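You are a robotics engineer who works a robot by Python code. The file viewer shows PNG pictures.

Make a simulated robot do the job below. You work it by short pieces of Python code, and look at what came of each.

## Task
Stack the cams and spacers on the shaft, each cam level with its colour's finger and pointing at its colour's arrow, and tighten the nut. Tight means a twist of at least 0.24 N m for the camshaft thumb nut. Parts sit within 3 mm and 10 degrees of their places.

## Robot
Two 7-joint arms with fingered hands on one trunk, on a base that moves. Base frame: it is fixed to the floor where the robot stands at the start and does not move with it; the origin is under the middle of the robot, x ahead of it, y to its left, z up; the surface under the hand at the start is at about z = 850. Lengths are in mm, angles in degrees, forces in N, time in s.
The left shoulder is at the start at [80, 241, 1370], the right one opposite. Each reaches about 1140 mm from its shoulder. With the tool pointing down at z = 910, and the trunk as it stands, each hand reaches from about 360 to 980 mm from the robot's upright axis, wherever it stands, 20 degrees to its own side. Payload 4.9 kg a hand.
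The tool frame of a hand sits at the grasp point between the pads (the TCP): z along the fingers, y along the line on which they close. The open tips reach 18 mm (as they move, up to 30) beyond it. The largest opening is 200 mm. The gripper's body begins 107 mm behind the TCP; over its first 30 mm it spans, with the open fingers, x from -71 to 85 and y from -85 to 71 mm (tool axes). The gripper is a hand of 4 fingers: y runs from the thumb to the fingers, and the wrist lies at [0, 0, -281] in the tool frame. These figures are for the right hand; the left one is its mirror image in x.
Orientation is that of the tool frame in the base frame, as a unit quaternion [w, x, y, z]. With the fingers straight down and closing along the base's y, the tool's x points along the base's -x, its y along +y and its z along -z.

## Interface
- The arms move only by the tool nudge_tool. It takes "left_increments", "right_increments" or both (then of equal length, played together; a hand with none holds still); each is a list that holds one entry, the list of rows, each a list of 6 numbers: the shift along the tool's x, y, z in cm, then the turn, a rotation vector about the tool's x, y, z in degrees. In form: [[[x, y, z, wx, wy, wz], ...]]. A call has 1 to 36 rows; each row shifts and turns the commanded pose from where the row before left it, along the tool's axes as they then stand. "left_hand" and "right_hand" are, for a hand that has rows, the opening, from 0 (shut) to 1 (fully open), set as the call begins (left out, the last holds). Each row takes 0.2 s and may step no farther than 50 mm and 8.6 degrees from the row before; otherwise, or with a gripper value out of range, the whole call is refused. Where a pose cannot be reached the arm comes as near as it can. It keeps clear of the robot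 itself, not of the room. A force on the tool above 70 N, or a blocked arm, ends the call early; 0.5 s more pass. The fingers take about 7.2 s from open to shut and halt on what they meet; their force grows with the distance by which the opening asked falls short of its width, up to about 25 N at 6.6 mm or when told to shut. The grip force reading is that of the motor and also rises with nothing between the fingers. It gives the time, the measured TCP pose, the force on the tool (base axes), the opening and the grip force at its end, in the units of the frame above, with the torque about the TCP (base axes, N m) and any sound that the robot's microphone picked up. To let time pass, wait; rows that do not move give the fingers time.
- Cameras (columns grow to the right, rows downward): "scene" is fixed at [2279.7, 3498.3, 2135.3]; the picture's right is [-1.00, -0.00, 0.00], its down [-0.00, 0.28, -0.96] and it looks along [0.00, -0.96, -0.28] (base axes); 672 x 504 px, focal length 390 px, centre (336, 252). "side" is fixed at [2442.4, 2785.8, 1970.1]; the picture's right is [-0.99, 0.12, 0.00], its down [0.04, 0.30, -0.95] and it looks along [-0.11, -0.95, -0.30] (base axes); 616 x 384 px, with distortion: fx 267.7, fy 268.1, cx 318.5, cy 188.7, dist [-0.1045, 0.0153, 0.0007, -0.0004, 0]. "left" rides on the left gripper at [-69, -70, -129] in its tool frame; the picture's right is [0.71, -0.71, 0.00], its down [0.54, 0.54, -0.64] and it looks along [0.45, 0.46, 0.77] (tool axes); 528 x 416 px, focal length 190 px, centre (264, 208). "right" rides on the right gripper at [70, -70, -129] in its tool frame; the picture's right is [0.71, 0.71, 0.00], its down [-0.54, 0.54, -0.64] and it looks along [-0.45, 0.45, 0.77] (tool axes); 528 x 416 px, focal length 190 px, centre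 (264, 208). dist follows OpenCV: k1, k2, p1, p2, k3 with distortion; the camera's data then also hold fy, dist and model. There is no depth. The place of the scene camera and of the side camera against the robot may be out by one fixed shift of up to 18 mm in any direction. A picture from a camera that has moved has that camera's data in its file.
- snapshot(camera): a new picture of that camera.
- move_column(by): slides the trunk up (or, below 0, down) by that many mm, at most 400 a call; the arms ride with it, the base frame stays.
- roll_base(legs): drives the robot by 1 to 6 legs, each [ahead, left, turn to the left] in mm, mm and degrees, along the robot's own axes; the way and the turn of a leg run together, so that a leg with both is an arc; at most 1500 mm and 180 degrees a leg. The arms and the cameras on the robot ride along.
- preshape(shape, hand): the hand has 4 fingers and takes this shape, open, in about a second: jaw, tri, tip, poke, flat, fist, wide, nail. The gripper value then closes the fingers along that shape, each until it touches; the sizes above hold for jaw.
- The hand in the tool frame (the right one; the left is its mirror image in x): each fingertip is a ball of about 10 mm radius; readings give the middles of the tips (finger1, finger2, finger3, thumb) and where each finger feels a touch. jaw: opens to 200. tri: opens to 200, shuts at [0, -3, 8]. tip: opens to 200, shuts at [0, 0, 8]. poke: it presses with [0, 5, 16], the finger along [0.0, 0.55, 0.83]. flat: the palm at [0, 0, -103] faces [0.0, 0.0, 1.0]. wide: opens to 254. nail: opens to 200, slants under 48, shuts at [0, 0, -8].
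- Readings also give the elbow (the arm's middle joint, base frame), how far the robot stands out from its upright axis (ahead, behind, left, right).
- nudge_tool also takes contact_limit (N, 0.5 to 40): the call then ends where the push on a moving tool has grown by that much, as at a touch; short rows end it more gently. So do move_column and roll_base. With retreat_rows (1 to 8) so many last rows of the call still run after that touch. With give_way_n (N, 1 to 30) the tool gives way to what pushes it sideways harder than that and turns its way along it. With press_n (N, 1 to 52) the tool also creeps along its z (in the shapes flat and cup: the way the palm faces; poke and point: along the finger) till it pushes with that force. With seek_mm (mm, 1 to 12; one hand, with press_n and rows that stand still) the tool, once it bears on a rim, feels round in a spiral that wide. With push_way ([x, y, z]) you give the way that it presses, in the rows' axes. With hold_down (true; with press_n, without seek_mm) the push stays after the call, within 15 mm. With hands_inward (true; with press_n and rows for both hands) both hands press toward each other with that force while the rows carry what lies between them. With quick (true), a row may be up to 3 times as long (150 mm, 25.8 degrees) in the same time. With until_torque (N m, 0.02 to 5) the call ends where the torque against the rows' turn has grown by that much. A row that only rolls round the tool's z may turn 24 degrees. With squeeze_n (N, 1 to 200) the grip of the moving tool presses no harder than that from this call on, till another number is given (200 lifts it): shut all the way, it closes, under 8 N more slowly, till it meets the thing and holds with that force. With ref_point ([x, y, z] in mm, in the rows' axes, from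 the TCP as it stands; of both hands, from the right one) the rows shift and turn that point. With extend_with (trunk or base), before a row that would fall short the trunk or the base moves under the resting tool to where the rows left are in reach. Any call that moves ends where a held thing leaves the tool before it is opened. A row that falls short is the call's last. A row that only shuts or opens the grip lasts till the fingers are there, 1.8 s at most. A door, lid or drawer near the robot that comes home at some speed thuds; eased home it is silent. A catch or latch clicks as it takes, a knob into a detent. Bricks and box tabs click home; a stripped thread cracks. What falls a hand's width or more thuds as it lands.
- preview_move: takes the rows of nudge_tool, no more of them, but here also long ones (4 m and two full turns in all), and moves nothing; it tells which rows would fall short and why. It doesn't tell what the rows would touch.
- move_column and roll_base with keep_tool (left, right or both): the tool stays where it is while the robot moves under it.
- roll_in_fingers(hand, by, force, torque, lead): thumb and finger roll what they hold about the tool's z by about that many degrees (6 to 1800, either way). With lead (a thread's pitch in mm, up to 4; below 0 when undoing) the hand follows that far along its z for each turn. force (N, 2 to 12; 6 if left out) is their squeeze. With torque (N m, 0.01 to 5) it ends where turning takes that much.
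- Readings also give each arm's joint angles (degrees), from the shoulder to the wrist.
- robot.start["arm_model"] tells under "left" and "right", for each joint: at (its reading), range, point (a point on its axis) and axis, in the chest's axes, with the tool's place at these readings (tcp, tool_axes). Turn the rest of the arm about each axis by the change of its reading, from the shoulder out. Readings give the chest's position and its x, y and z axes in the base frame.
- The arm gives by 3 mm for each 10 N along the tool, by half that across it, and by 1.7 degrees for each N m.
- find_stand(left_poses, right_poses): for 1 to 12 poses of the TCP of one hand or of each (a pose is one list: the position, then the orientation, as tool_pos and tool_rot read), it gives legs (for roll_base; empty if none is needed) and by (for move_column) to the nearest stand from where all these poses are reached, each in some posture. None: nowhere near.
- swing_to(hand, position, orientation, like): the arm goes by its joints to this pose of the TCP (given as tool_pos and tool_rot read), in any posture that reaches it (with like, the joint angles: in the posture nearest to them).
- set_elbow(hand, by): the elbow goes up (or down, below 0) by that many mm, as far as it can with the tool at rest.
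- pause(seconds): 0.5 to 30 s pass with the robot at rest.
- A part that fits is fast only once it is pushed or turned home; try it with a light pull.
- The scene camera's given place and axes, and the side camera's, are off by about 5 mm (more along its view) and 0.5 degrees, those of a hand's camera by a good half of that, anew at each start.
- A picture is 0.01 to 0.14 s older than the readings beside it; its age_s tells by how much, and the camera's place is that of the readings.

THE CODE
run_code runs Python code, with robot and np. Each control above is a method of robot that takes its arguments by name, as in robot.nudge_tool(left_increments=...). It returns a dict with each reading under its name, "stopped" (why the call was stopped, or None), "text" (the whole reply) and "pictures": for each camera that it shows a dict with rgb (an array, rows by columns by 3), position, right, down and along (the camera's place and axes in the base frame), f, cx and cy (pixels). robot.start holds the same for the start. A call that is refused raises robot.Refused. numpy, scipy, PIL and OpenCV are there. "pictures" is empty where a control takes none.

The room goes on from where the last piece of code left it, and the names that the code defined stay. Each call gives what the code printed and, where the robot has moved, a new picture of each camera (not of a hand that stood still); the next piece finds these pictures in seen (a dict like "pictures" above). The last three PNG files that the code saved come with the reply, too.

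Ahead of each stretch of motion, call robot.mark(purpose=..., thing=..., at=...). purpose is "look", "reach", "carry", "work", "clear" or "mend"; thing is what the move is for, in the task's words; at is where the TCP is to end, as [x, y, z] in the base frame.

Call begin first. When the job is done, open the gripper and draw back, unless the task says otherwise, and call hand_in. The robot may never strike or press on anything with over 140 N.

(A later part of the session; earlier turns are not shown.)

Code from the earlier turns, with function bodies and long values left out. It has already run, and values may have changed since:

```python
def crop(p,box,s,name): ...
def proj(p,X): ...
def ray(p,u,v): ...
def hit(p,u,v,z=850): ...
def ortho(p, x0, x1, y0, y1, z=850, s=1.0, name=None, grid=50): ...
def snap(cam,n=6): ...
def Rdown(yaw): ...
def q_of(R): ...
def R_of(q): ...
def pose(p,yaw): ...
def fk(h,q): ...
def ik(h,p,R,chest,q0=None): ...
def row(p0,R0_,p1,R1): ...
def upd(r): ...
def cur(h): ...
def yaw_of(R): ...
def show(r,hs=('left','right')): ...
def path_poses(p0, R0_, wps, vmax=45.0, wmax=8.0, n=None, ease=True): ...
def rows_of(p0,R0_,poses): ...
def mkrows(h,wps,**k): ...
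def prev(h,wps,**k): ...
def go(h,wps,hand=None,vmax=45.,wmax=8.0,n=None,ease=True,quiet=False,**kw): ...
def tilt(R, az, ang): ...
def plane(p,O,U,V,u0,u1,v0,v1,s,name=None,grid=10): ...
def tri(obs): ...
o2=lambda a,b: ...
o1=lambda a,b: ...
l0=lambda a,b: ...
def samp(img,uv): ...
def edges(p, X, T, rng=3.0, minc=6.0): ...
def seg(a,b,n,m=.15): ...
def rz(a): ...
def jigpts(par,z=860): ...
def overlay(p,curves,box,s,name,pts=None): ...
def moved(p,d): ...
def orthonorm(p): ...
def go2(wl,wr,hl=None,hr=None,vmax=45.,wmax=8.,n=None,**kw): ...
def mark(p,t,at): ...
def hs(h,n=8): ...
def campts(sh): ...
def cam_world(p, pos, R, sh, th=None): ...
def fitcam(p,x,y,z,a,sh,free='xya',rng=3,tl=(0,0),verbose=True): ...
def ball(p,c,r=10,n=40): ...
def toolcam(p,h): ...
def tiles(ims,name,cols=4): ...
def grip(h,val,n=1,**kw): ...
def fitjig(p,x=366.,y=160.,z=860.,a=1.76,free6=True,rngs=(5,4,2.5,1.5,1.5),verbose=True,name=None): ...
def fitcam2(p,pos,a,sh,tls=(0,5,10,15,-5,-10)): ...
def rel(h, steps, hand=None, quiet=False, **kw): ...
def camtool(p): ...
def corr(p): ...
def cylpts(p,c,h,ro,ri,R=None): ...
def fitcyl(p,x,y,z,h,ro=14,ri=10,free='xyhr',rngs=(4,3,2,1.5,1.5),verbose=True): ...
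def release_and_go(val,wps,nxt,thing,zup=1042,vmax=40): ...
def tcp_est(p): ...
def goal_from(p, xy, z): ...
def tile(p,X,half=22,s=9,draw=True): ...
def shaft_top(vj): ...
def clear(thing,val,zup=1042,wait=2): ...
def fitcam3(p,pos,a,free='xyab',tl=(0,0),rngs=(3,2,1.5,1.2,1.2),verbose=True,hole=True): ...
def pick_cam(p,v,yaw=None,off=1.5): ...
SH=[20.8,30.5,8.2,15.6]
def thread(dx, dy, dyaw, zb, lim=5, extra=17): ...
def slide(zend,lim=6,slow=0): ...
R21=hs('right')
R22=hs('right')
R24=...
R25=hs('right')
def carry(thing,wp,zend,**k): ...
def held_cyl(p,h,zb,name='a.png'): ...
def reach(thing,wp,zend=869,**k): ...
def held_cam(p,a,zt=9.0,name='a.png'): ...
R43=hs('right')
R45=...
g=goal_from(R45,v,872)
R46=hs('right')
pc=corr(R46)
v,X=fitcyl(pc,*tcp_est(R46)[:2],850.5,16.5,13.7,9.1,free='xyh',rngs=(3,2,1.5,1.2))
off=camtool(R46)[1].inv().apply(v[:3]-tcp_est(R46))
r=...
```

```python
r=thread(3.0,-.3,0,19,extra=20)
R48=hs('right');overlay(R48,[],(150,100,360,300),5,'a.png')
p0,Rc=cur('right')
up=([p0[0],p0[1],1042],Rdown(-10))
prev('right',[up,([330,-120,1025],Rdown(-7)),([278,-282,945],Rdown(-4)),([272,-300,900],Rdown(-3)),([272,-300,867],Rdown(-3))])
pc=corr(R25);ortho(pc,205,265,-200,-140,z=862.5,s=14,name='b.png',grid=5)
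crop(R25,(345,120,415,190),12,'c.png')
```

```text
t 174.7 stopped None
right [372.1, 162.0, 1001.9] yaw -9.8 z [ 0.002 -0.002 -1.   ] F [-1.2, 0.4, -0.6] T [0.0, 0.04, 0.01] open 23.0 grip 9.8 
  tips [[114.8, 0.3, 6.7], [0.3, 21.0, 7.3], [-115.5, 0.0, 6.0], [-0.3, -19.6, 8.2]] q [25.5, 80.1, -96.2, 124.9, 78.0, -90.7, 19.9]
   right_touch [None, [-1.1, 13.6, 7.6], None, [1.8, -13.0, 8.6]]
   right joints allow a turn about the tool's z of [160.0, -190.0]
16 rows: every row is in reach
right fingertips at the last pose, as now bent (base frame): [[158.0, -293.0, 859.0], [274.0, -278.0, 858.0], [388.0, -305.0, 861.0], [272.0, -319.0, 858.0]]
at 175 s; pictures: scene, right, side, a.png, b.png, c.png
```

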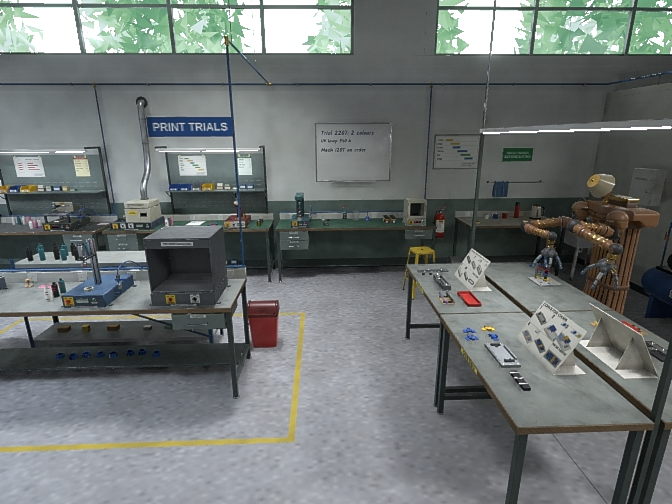

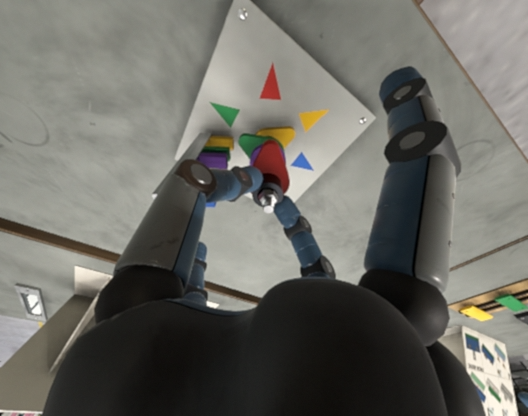

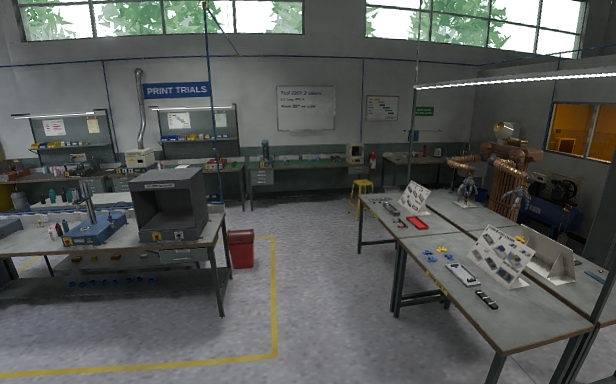

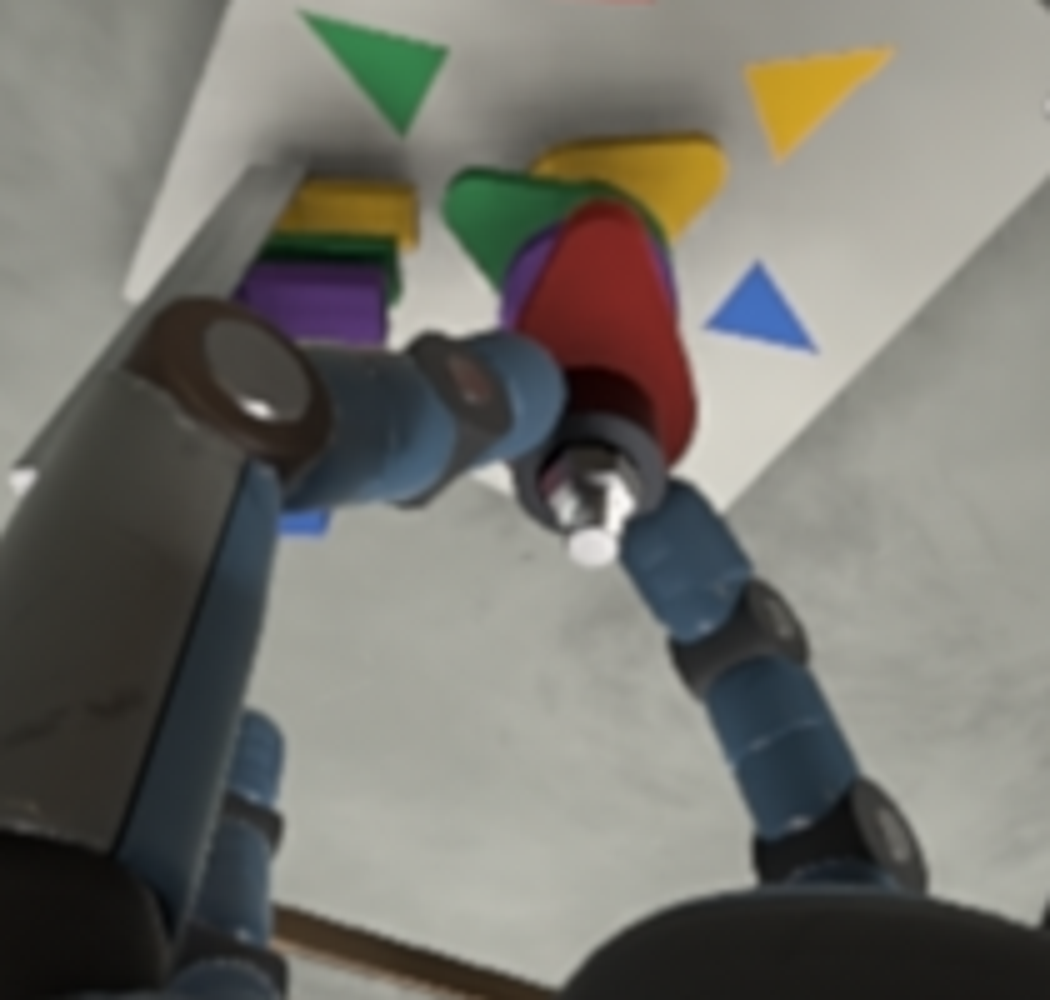

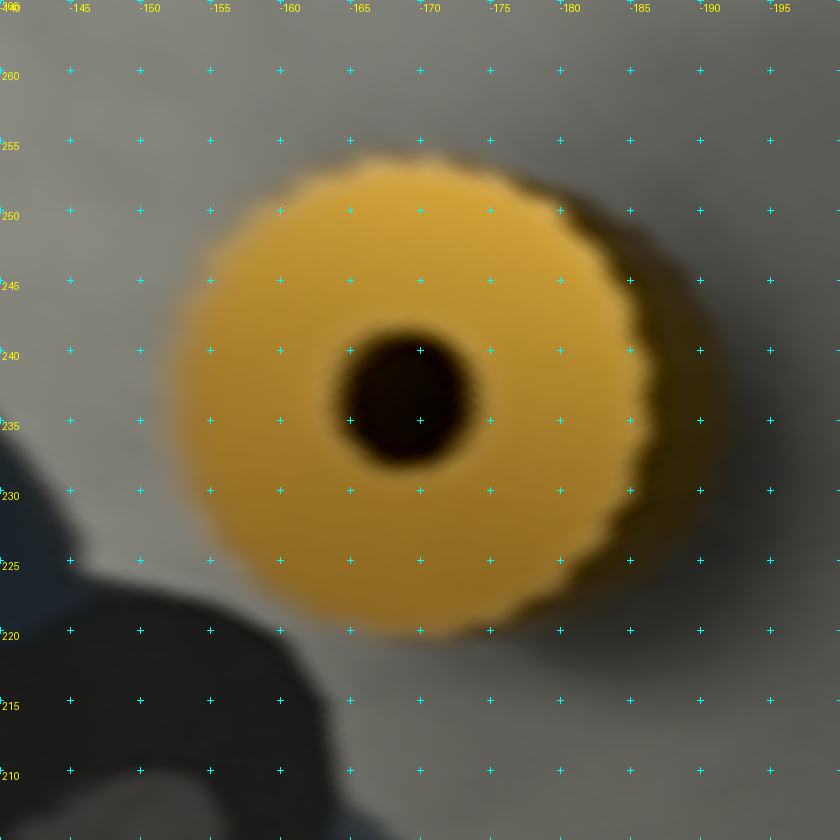

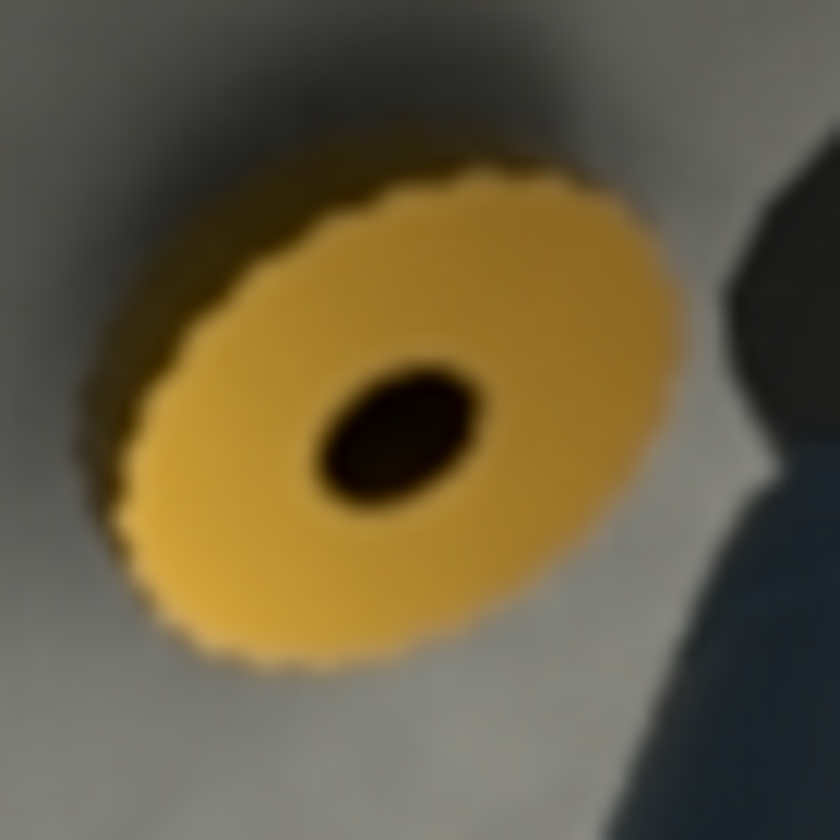

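```python
r=clear('16 mm spacer',0.30)
R49=hs('right')
r=reach('blue cam',[([330,-120,1025],Rdown(-7)),([277,-282,945],Rdown(-4)),([271,-300,900],Rdown(-3))])
if r:
    R50=hs('right');pc=corr(R50);vp,X=fitcam(pc,272,-300.5,860.5,177,SH,'xya',rng=4);vp3,X3=fitcam3(pc,vp[:3],vp[3]);print(tcp_est(R50));tiles([tile(pc,X,40,8),tile(pc,X3,40,8)],'a.png')
```

```text
t 177.1 stopped None
right [373.5, 160.8, 1042.2] yaw -9.8 z [ 0.004 -0.002 -1.   ] F [-0.6, 0.8, -0.5] T [-0.04, 0.01, 0.0] open 60.7 grip 0.0 
  tips [[146.5, -0.3, -12.7], [0.1, 39.7, 8.5], [-146.1, -0.1, -12.8], [-0.3, -39.5, 7.6]] q [25.5, 82.3, -91.9, 125.9, 82.2, -93.1, 20.4]
   right joints allow a turn about the tool's z of [150.0, -190.0]
t 181.0 stopped None
right [271.7, -298.8, 899.7] yaw -3.2 z [-0.004  0.004 -1.   ] F [0.0, 0.0, 0.1] T [-0.01, 0.02, -0.03] open 60.7 grip 0.1 
  tips [[146.5, -0.3, -12.7], [0.1, 39.7, 8.5], [-146.1, -0.1, -12.8], [-0.3, -39.5, 7.6]] q [98.7, 83.3, -118.5, 136.9, 64.1, -76.1, -43.2]
   right joints allow a turn about the tool's z of [220.0, -150.0]
[ 269.65 -301.66  860.5   176.54    0.      0.     20.8    30.5     8.2    15.6 ] res 0.11 107
cam [ 269.94 -301.66  860.5   176.34    0.      0.     -0.44   -0.4 ] res 0.11 130 tool [ 0.09 -2.25 38.08]
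[ 270.23580347 -299.48945965  898.57896098]
at 181 s; pictures: scene, right, side, a.png
```

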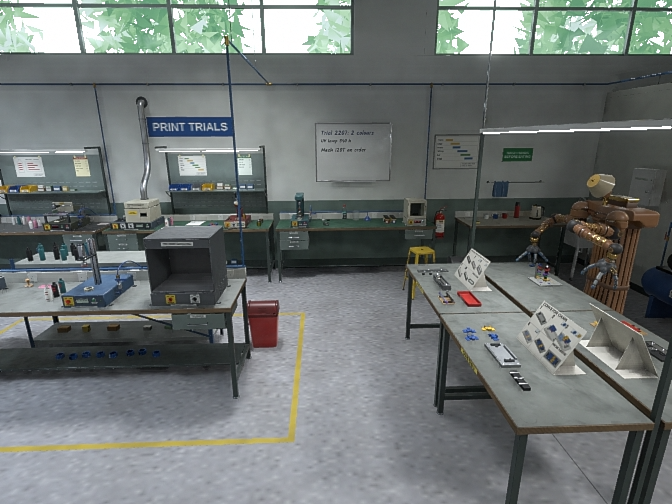

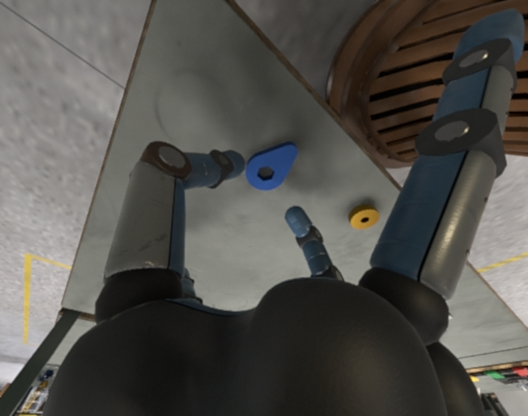

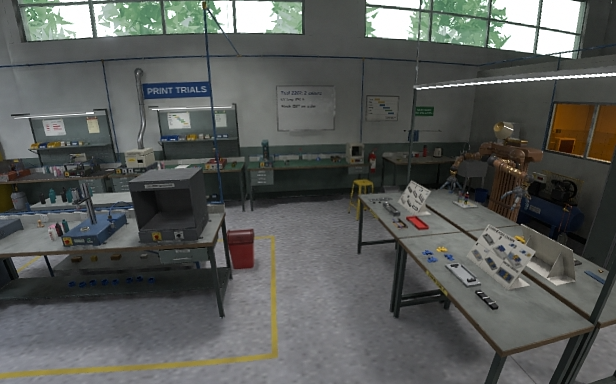

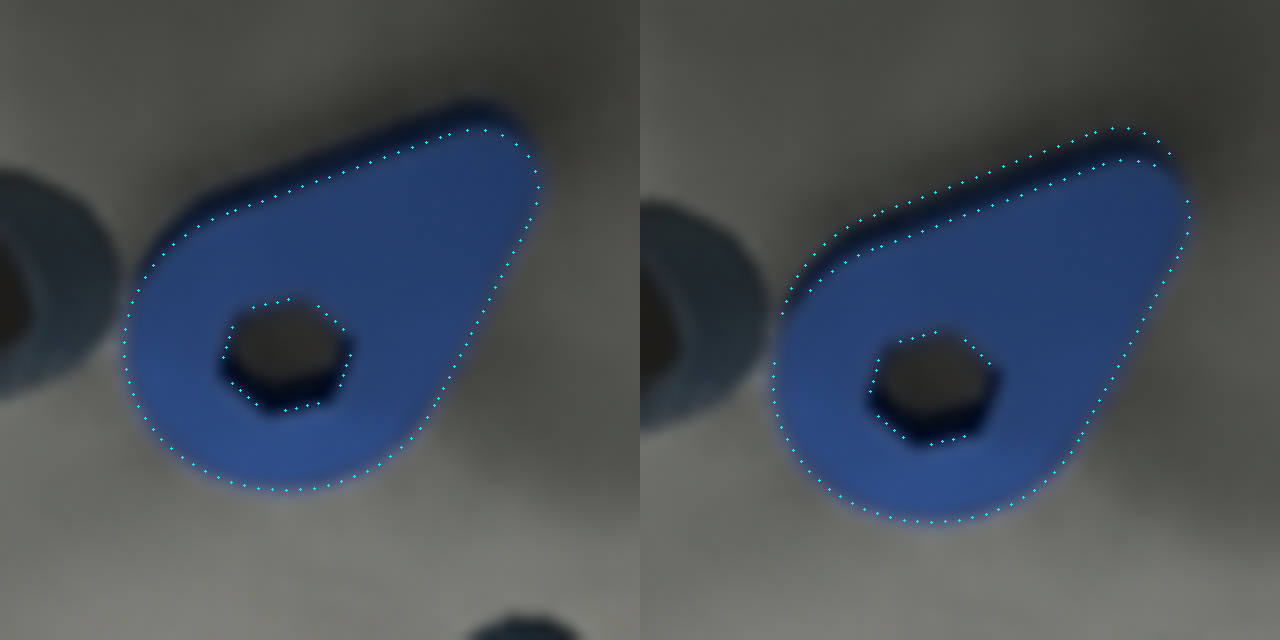

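```python
r=pick_cam(R50,vp,yaw=-3.5,off=1.5)
if r['stopped'] and r['right_tool_pos'][2]<872.5:
    r=grip('right',0,squeeze_n=10)
    R51=hs('right');pc=corr(R51);t,Rw=camtool(R51);v,X=fitcam3(pc,t+Rw.apply([-1.5,0,9]),176.5);rl_=v[3]-yaw_of(Rw);print('rel',rl_)
    if 35<r['right_opening']<44 and abs(rl_-180)<4:
        r=carry('blue cam',[([305,-250,975],Rdown(-20)),([350,-30,1052],Rdown(-55)),([371,164,1048],Rdown(92.2-rl_))],1014)
        if r:
            R52=hs('right');dl,v=held_cam(R52,92)
```

```text
t 183.4 stopped stopped in row 9 (right hand): the force on the tool changed by as much as was asked; the commanded pose now lies on the row's line, as far along as the tool got
right [268.2, -301.4, 869.3] yaw -3.3 z [ 0.004  0.004 -1.   ] F [0.0, 0.5, -0.7] T [-0.02, -0.02, 0.0] open 61.5 grip 0.1 
  tips [[146.5, -0.3, -12.7], [0.1, 39.7, 8.5], [-146.1, -0.1, -12.8], [-0.3, -39.5, 7.6]] q [99.2, 81.4, -121.9, 135.1, 60.2, -74.4, -43.9]
   right joints allow a turn about the tool's z of [220.0, -150.0]
   stopped in row 9 (right hand) the force on the tool changed by as much as was asked; the commanded pose now lies on the row's line, as far along as the tool got
t 185.3 stopped None
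right [268.1, -301.3, 869.4] yaw -3.3 z [ 0.004  0.004 -1.   ] F [1.1, -0.1, -0.5] T [0.0, 0.02, -0.04] open 39.2 grip 9.6 
  tips [[130.3, -0.3, -2.1], [0.6, 26.4, 6.8], [-131.0, 0.2, -1.8], [0.1, -27.5, 6.7]] q [99.2, 81.3, -121.9, 135.1, 60.2, -74.4, -43.9]
   left_mean force [0.09, -0.22, 0.04]
   right_mean force [0.07, 0.02, 0.28]
   right_touch [None, [-1.3, 19.9, 8.0], None, [0.0, -20.3, 9.3]]
   right joints allow a turn about the tool's z of [220.0, -150.0]
cam [ 271.23 -301.73  859.16  176.73    0.      0.     -0.32   -0.28] res 0.12 117 tool [-3.5  -0.15  9.01]
rel 179.95996516352446
16 ok
t 189.0 stopped None
right [369.5, 166.9, 1046.5] yaw -87.7 z [-0.001 -0.01  -1.   ] F [-0.3, 0.1, 0.0] T [0.04, -0.01, 0.03] open 39.2 grip 10.1 
  tips [[115.4, 0.8, 6.0], [0.6, 26.4, 6.8], [-116.7, 0.0, 5.7], [0.1, -27.5, 6.7]] q [24.2, 80.5, -89.8, 125.3, 82.2, -96.2, 98.7]
   right_touch [None, [-1.0, 20.3, 8.9], None, [-0.7, -21.5, 9.2]]
   right joints allow a turn about the tool's z of [70.0, -270.0]
jig [372.55 162.07 861.02   2.21   0.78   0.16] res 0.1 142
cam [ 369.9   165.88 1036.44   91.65    0.      0.     -1.6    -4.47] res 0.19 83 tool [-0.6  -0.55  9.01]
cam [ 370.29  163.02 1036.44   91.15   -0.76    2.2    -0.51    0.29] res 0.12 112 tool [-3.48 -0.27  9.04]
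shaft top [ 371.72  161.25 1006.  ] tcp [ 370.44  166.61 1045.44] delta [  1.81  -4.64 -30.44] rel 179.4
at 189 s; pictures: scene, right, side, a.png
```

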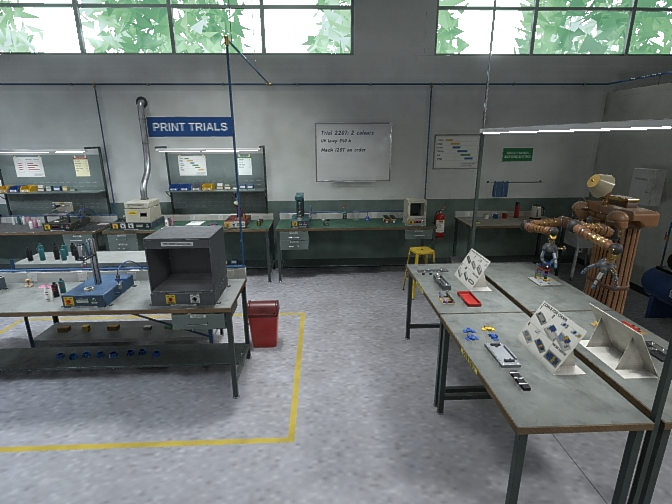

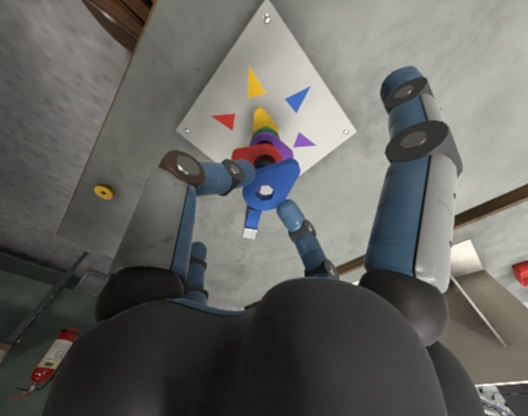

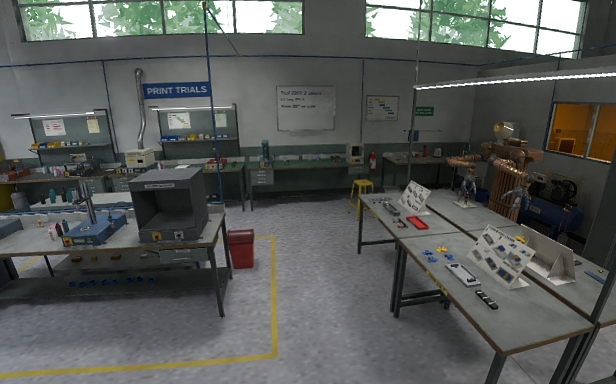

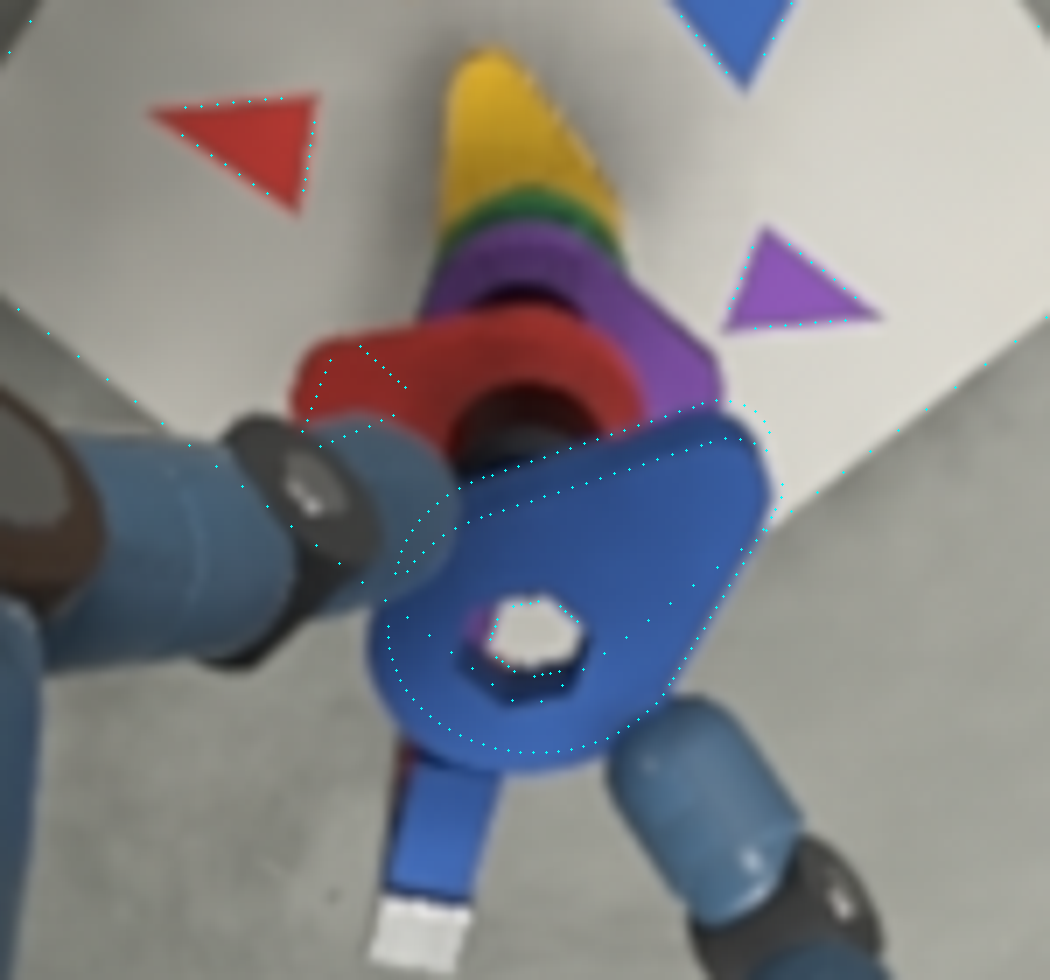

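```python
r=thread(1.5,-2.0,.9,19,extra=11)
R53=hs('right');overlay(R53,[],(190,110,340,250),7,'a.png')
L7=hs('left');crop(L7,(235,205,310,300),10,'b.png')
```

```text
t 191.8 stopped stopped in row 11 (right hand): the force on the tool changed by as much as was asked; the commanded pose now lies on the row's line, as far along as the tool got
right [372.1, 165.6, 1014.5] yaw -86.8 z [-0.001 -0.01  -1.   ] F [-3.1, 0.1, 1.8] T [-0.02, 0.01, -0.01] open 39.4 grip 10.0 
  tips [[115.4, 0.8, 6.0], [0.1, 27.6, 7.8], [-116.7, 0.0, 5.7], [0.1, -27.5, 6.7]] q [25.0, 78.1, -92.9, 124.7, 78.4, -94.7, 96.8]
   right_touch [None, [-1.4, 19.8, 9.4], None, [-0.5, -21.5, 8.9]]
   right joints allow a turn about the tool's z of [80.0, -270.0]
   stopped in row 11 (right hand) the force on the tool changed by as much as was asked; the commanded pose now lies on the row's line, as far along as the tool got
at 192 s; pictures: scene, right, side, a.png, b.png
```

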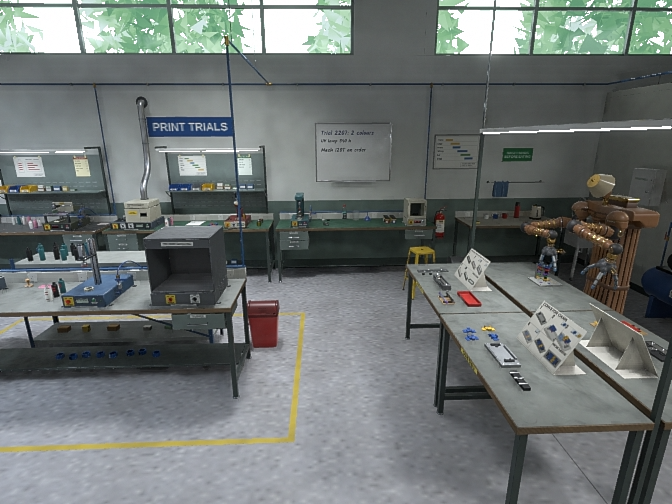

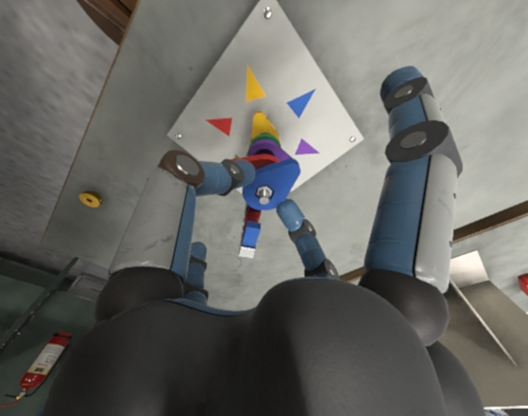

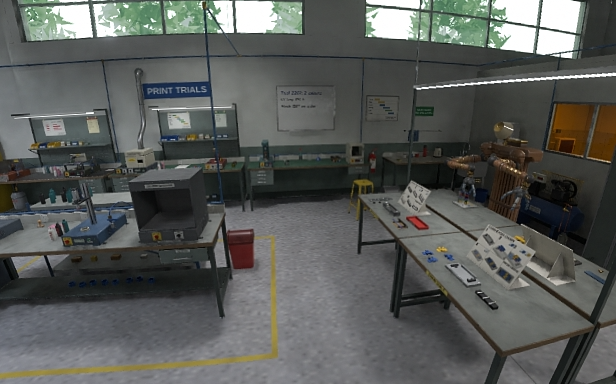

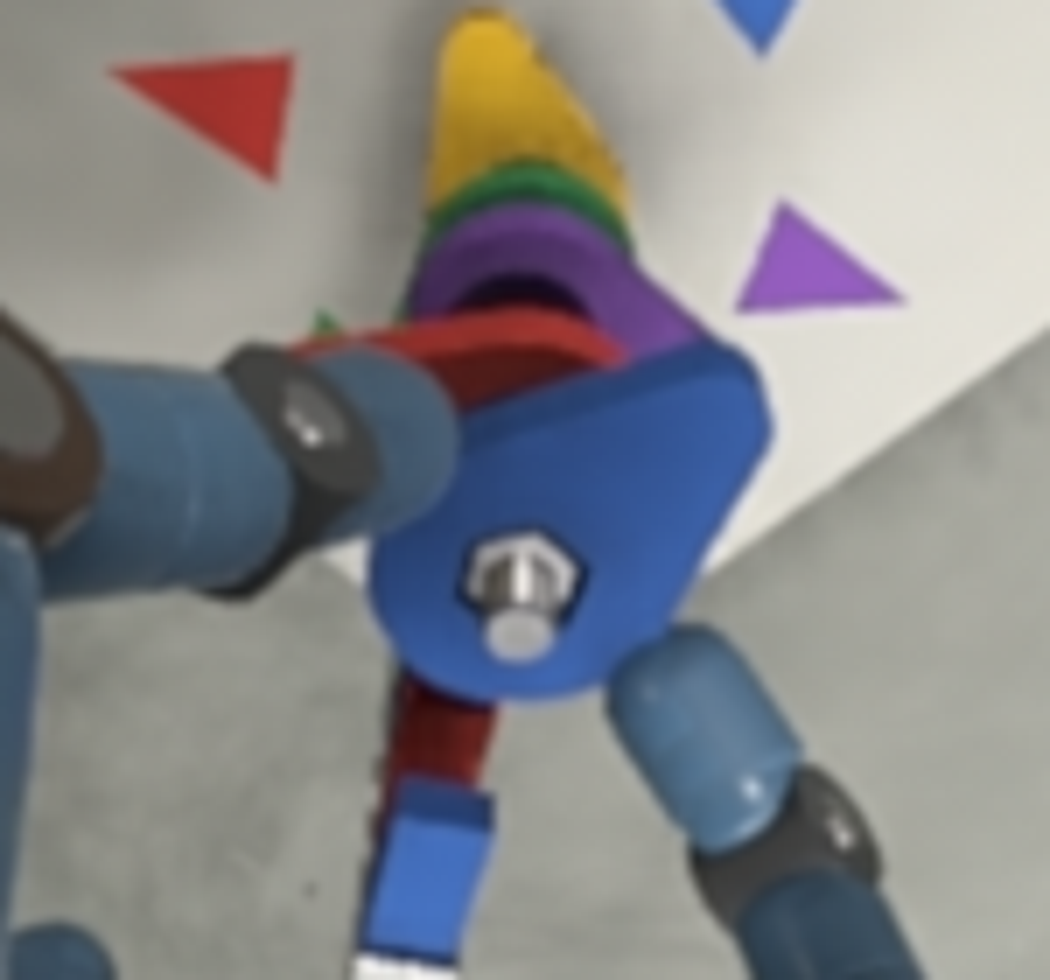

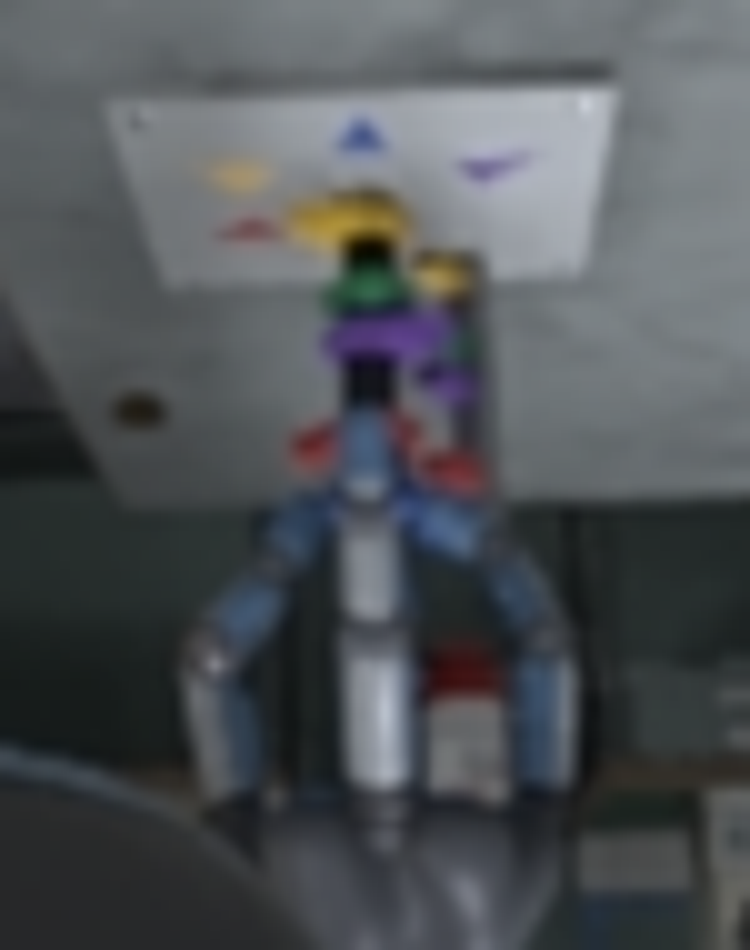

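```python
r=clear('blue cam',0.27,zup=1048,wait=3)
R54=hs('right')
mark('reach','camshaft thumb nut',[236.5,-168,869])
r=upd(robot.roll_base(legs=[[-100,0,0]]));show(r,['right'])
R55=hs('right')
wp=[([255,0,1045],Rdown(-30)),([239,-150,965],Rdown(25)),([236.5,-168.5,902],Rdown(38))]
print([(p.round().tolist(),round(yaw_of(R))) for p,R in path_poses(*cur('right'),wp)])
prev('right',wp)
crop(R55,(180,100,400,300),5,'a.png')
```

```text
t 194.8 stopped None
right [372.7, 164.0, 1047.9] yaw -87.1 z [-0.001 -0.001 -1.   ] F [-0.7, -0.5, -0.6] T [-0.01, -0.01, 0.02] open 53.4 grip 0.0 
  tips [[147.3, -0.6, -13.1], [0.2, 35.7, 8.0], [-143.8, 0.0, -11.2], [0.4, -37.7, 8.9]] q [25.1, 79.7, -89.1, 125.8, 81.8, -96.6, 97.3]
   right joints allow a turn about the tool's z of [80.0, -270.0]
t 196.6 stopped None
right [270.3, 162.4, 1048.8] yaw -86.9 z [ 0.003  0.009 -1.   ] F [0.3, 0.4, -0.8] T [0.01, 0.03, 0.01] open 53.4 grip 0.1 
  tips [[147.3, -0.6, -13.1], [0.2, 35.7, 8.0], [-143.8, 0.0, -11.2], [0.4, -37.7, 8.9]] q [25.4, 79.5, -89.1, 126.0, 81.6, -96.4, 97.2]
[([270.0, 157.0, 1049.0], -85), ([268.0, 140.0, 1049.0], -79), ([266.0, 117.0, 1048.0], -71), ([264.0, 95.0, 1048.0], -63), ([262.0, 72.0, 1048.0], -56), ([260.0, 50.0, 1047.0], -48), ([258.0, 28.0, 1046.0], -40), ([256.0, 6.0, 1045.0], -32), ([253.0, -16.0, 1043.0], -24), ([251.0, -39.0, 1038.0], -17), ([249.0, -63.0, 1030.0], -9), ([246.0, -87.0, 1019.0], -1), ([244.0, -109.0, 1005.0], 7), ([242.0, -129.0, 989.0], 15), ([240.0, -145.0, 971.0], 23), ([238.0, -159.0, 944.0], 30), ([237.0, -166.0, 913.0], 36), ([236.0, -168.0, 902.0], 38)]
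18 rows: every row is in reach
right fingertips at the last pose, as now bent (base frame): [[122.0, -258.0, 915.0], [214.0, -140.0, 894.0], [350.0, -79.0, 913.0], [259.0, -197.0, 893.0]]
at 197 s; pictures: scene, right, left, side, a.png
```

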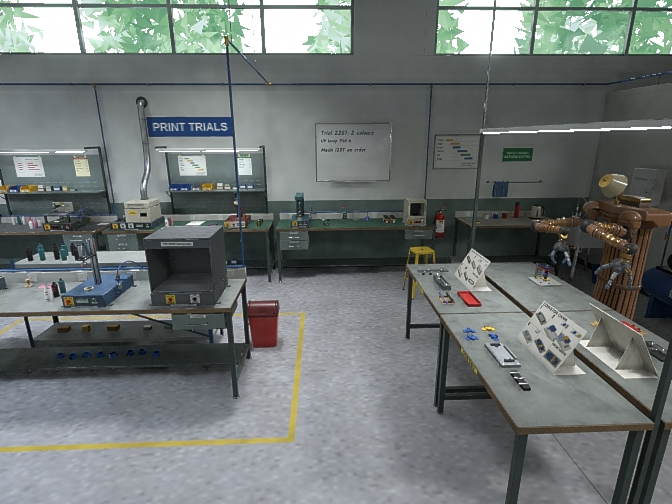

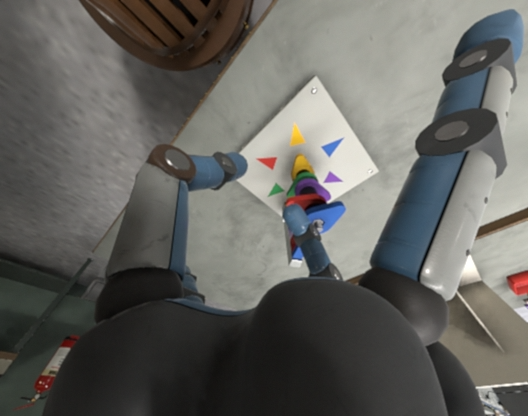

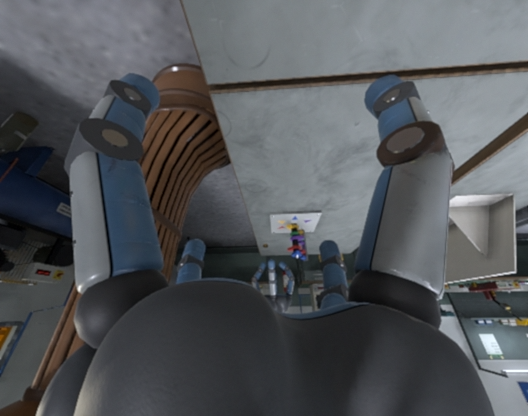

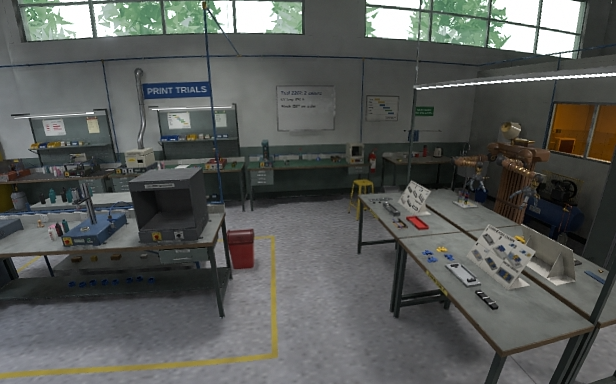

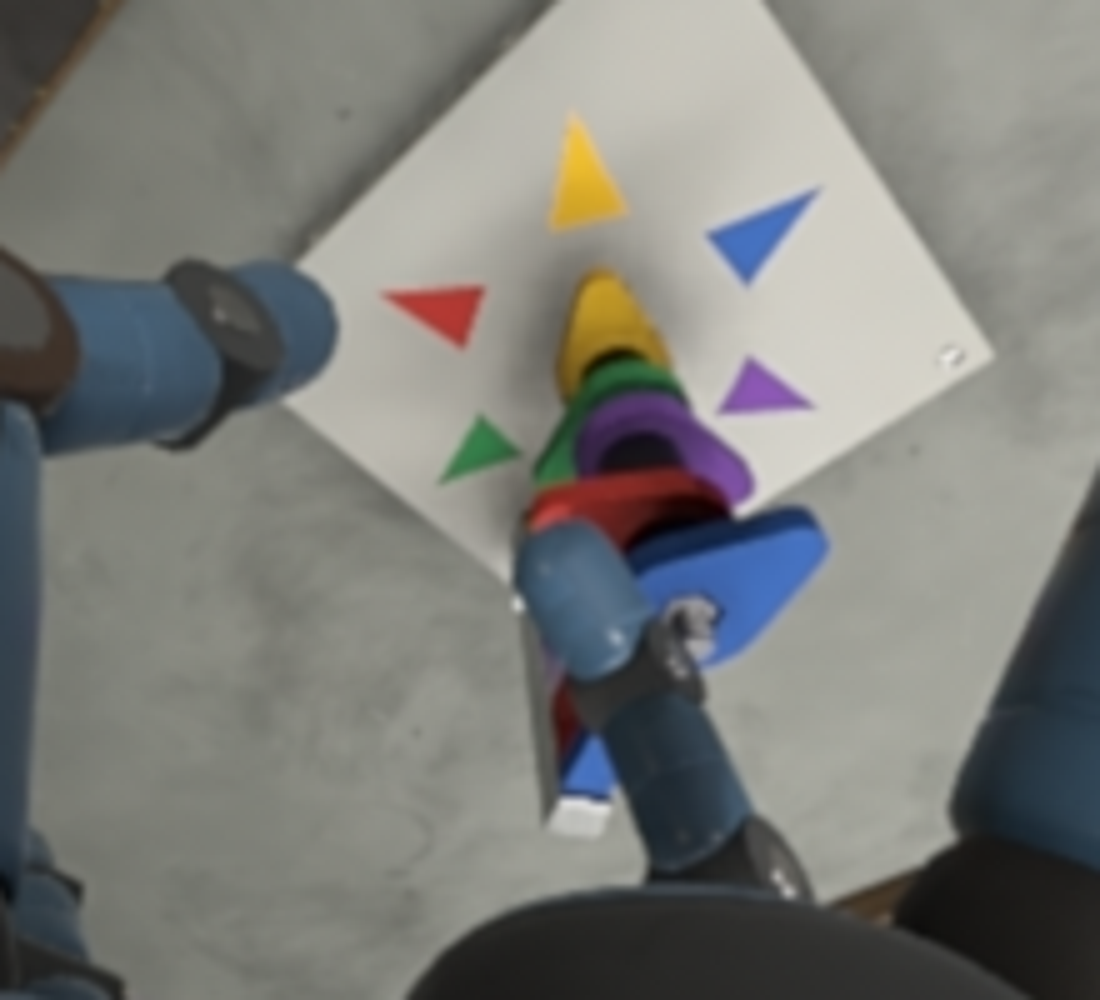

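```python
r=go('right',wp,hand=0.25)
R56=hs('right');pc=corr(R56);v,X=fitcyl(pc,236.5,-168.5,850.5,11,17.2,5,free='xyh',rngs=(4,3,2,1.5,1.2));v,X=fitcyl(pc,*v[:6],free='xyhr',rngs=(2,1.5,1.2));tiles([tile(pc,X,30,10),tile(pc,X,30,10,False)],'a.png');print(tcp_est(R56))
for p in(R24,R25,R50,R51,R22): fitcyl(corr(p),236.5,-168.5,850.5,11,17.2,5,free='xyhr',rngs=(3,2,1.5,1.2))
```

```text
t 200.6 stopped None
right [239.1, -168.6, 902.8] yaw 37.9 z [-0.006  0.004 -1.   ] F [0.9, 0.0, 0.4] T [0.0, -0.01, -0.03] open 50.5 grip 0.1 
  tips [[139.7, -0.2, -7.4], [0.5, 35.1, 8.4], [-145.9, 0.0, -13.1], [-0.7, -34.6, 8.2]] q [73.7, 83.9, -117.3, 135.5, 65.8, -75.9, -61.4]
   right joints allow a turn about the tool's z of [260.0, -130.0]
cyl [ 235.72 -166.13  850.5     8.3    17.2     5.      0.      0.  ] res 0.14 78
cyl [ 235.68 -166.26  850.5     8.71   17.12    4.64    0.      0.  ] res 0.11 78
[ 238.30099822 -168.21193416  902.458974  ]
cyl [ 237.54 -166.38  850.5     9.19   17.21    4.81    0.      0.  ] res 0.13 76
cyl [ 236.62 -167.22  850.5     9.5    17.16    4.89    0.      0.  ] res 0.17 76
cyl [ 236.33 -165.15  850.5     9.95   16.83    4.35    0.      0.  ] res 0.18 78
cyl [ 236.98 -165.83  850.5     9.74   17.02    4.28    0.      0.  ] res 0.19 48
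cyl [ 237.56 -170.19  850.5    11.73   16.74    4.39    0.      0.  ] res 0.11 78
at 201 s; pictures: scene, right, side, a.png
```

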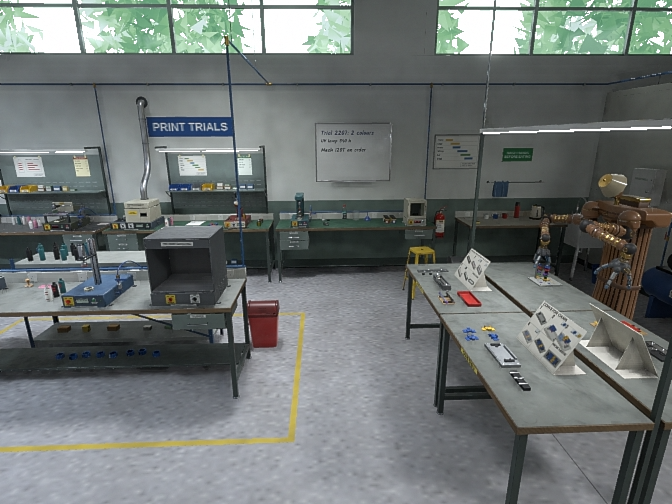

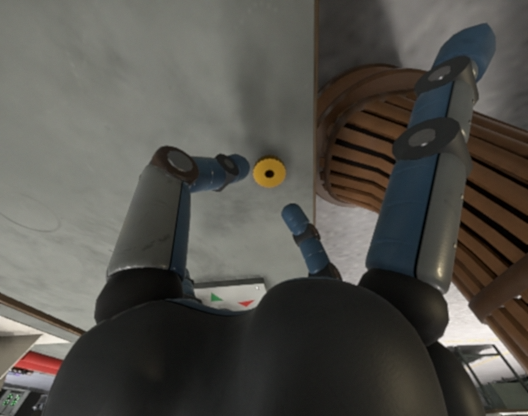

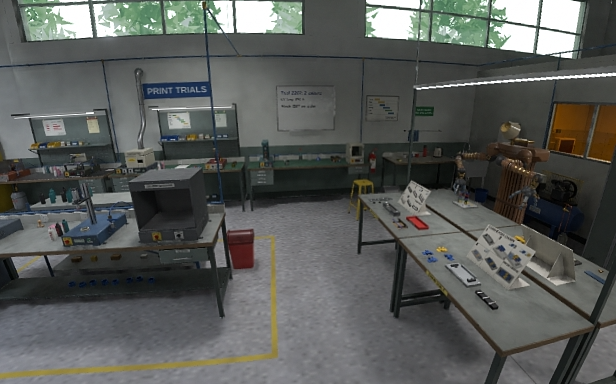

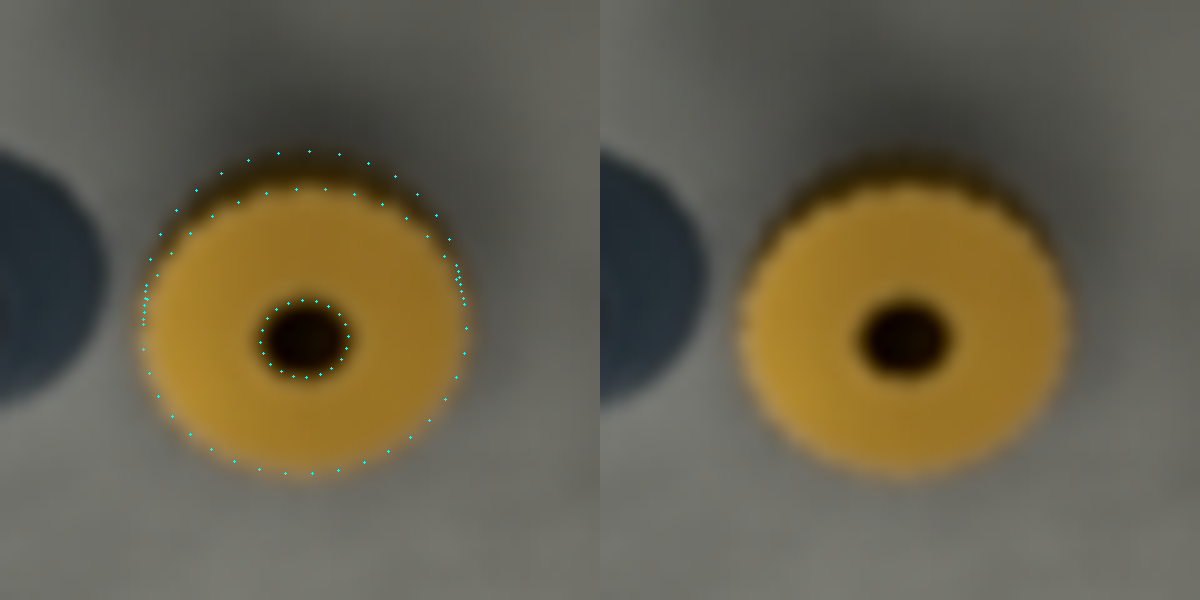

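```python
v,X=fitcyl(corr(R56),*v[:2],850.5,10,17.1,4.7,free='xy',rngs=(2,1.5,1.2))
r=pick_cam(R56,[v[0],v[1],0,38.],yaw=38,off=0)
if r['stopped'] and r['right_tool_pos'][2]<872.5:
    r=grip('right',0,squeeze_n=10)
R57=hs('right');pc=corr(R57);t,Rw=camtool(R57)
v,X=fitcyl(pc,*(t+Rw.apply([0,0,19])),10,17.1,4.7,free='xy',rngs=(3,2,1.5,1.2));off=Rw.inv().apply(v[:3]-t);print(off);tile(pc,X,40,10).save('a.png')
```

```text
cyl [ 235.65 -166.93  850.5    10.     17.1     4.7     0.      0.  ] res 0.14 79
t 203.2 stopped stopped in row 11 (right hand): the force on the tool changed by as much as was asked; the commanded pose now lies on the row's line, as far along as the tool got
right [236.7, -168.8, 869.2] yaw 37.8 z [ 0.003 -0.001 -1.   ] F [-0.4, -0.4, 0.6] T [0.02, -0.01, 0.04] open 50.5 grip 0.2 
  tips [[139.7, -0.2, -7.4], [0.5, 35.1, 8.4], [-145.9, 0.0, -13.1], [-0.7, -34.6, 8.2]] q [73.8, 81.4, -121.1, 133.8, 61.0, -74.4, -61.2]
   right joints allow a turn about the tool's z of [260.0, -130.0]
   stopped in row 11 (right hand) the force on the tool changed by as much as was asked; the commanded pose now lies on the row's line, as far along as the tool got
t 205.7 stopped None
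right [235.4, -166.4, 869.1] yaw 37.8 z [ 0.004  0.001 -1.   ] F [-0.1, 0.1, -0.6] T [0.0, 0.03, 0.0] open 29.8 grip 4.4 
  tips [[125.4, 0.3, 1.8], [0.4, 24.8, 8.1], [-123.4, 0.5, 2.0], [-0.3, -23.3, 7.7]] q [73.6, 81.3, -121.1, 133.8, 61.0, -74.5, -61.0]
   left_mean force [-0.12, 0.06, 0.07]
   right_mean force [-0.06, 0.1, 0.43]
   right_touch [None, [2.0, 18.2, 7.8], None, [1.6, -16.0, 8.0]]
   right joints allow a turn about the tool's z of [260.0, -130.0]
cyl [ 235.23 -161.29  850.11   10.     17.1     4.7     0.      0.  ] res 0.18 75
[-1.29933061  3.50521442 19.00605789]
at 206 s; pictures: scene, right, side, a.png
```

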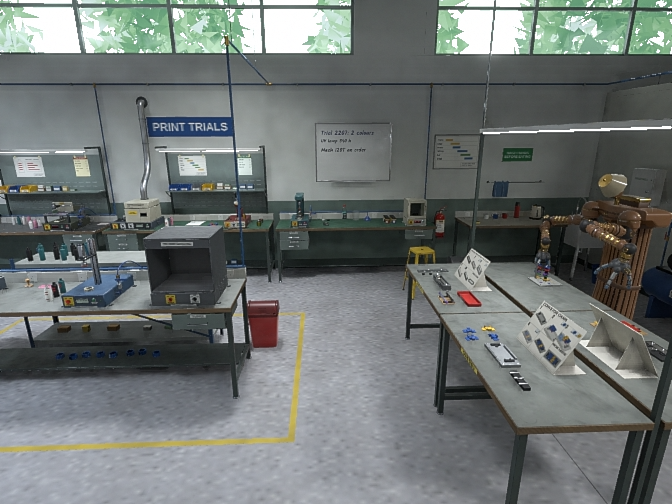

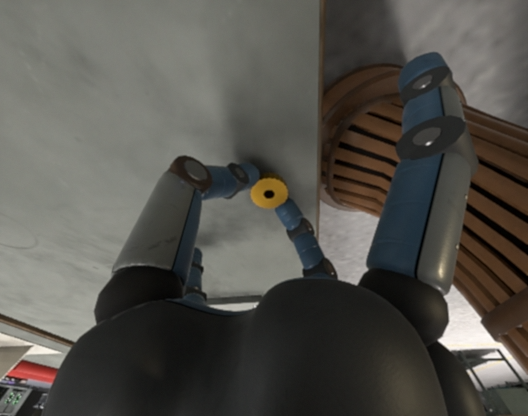

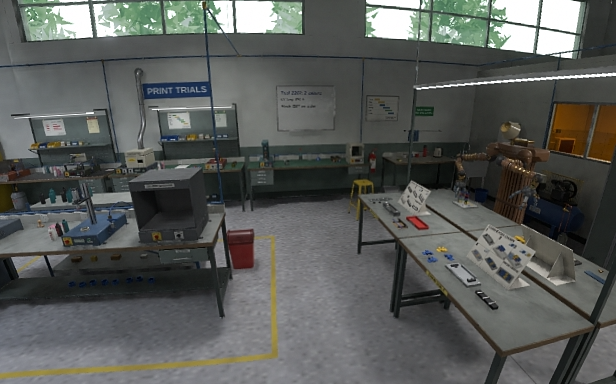

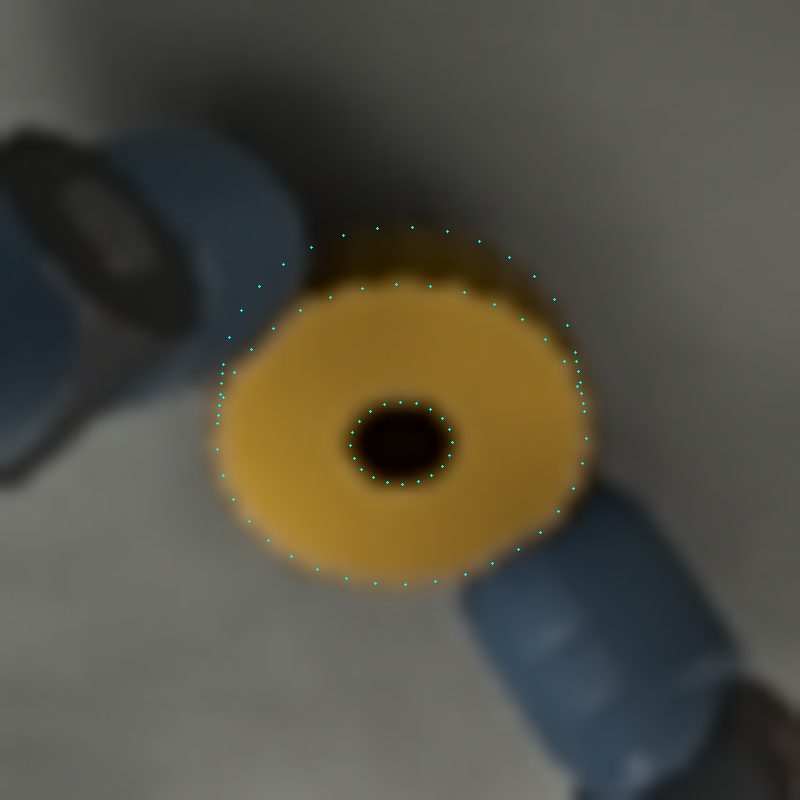

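```python
obs=[]
for p in(R24,R25,R50,R51,R22,R56,R21,R53):
    pc=corr(p);v,X=fitcyl(pc,236.5,-167.5,850.5,10,17.1,4.7,free='xyh',rngs=(3,2,1.5,1.2),verbose=False);obs.append((pc,proj(pc,v[:3]+[0,0,v[3]])))
print(tri(obs))
crop(R22,(30,212,78,256),14,'a.png');crop(R51,(345,205,405,260),12,'b.png')
# stud top seen from several views
crop(R53,(250,178,280,208),24,'c.png')
```

```text
(array([ 236.84768086, -168.6931527 ,  862.70141868]), [array([ 0.3, -0.7]), array([0.2, 0.8]), array([-1.2,  0.2]), array([-0.4,  0.6]), array([-0.6, -0.4]), array([-1.3, -0.2]), array([-0.3, -0.4]), array([-0.8, -0.3])])
at 206 s; pictures: a.png, b.png, c.png
```

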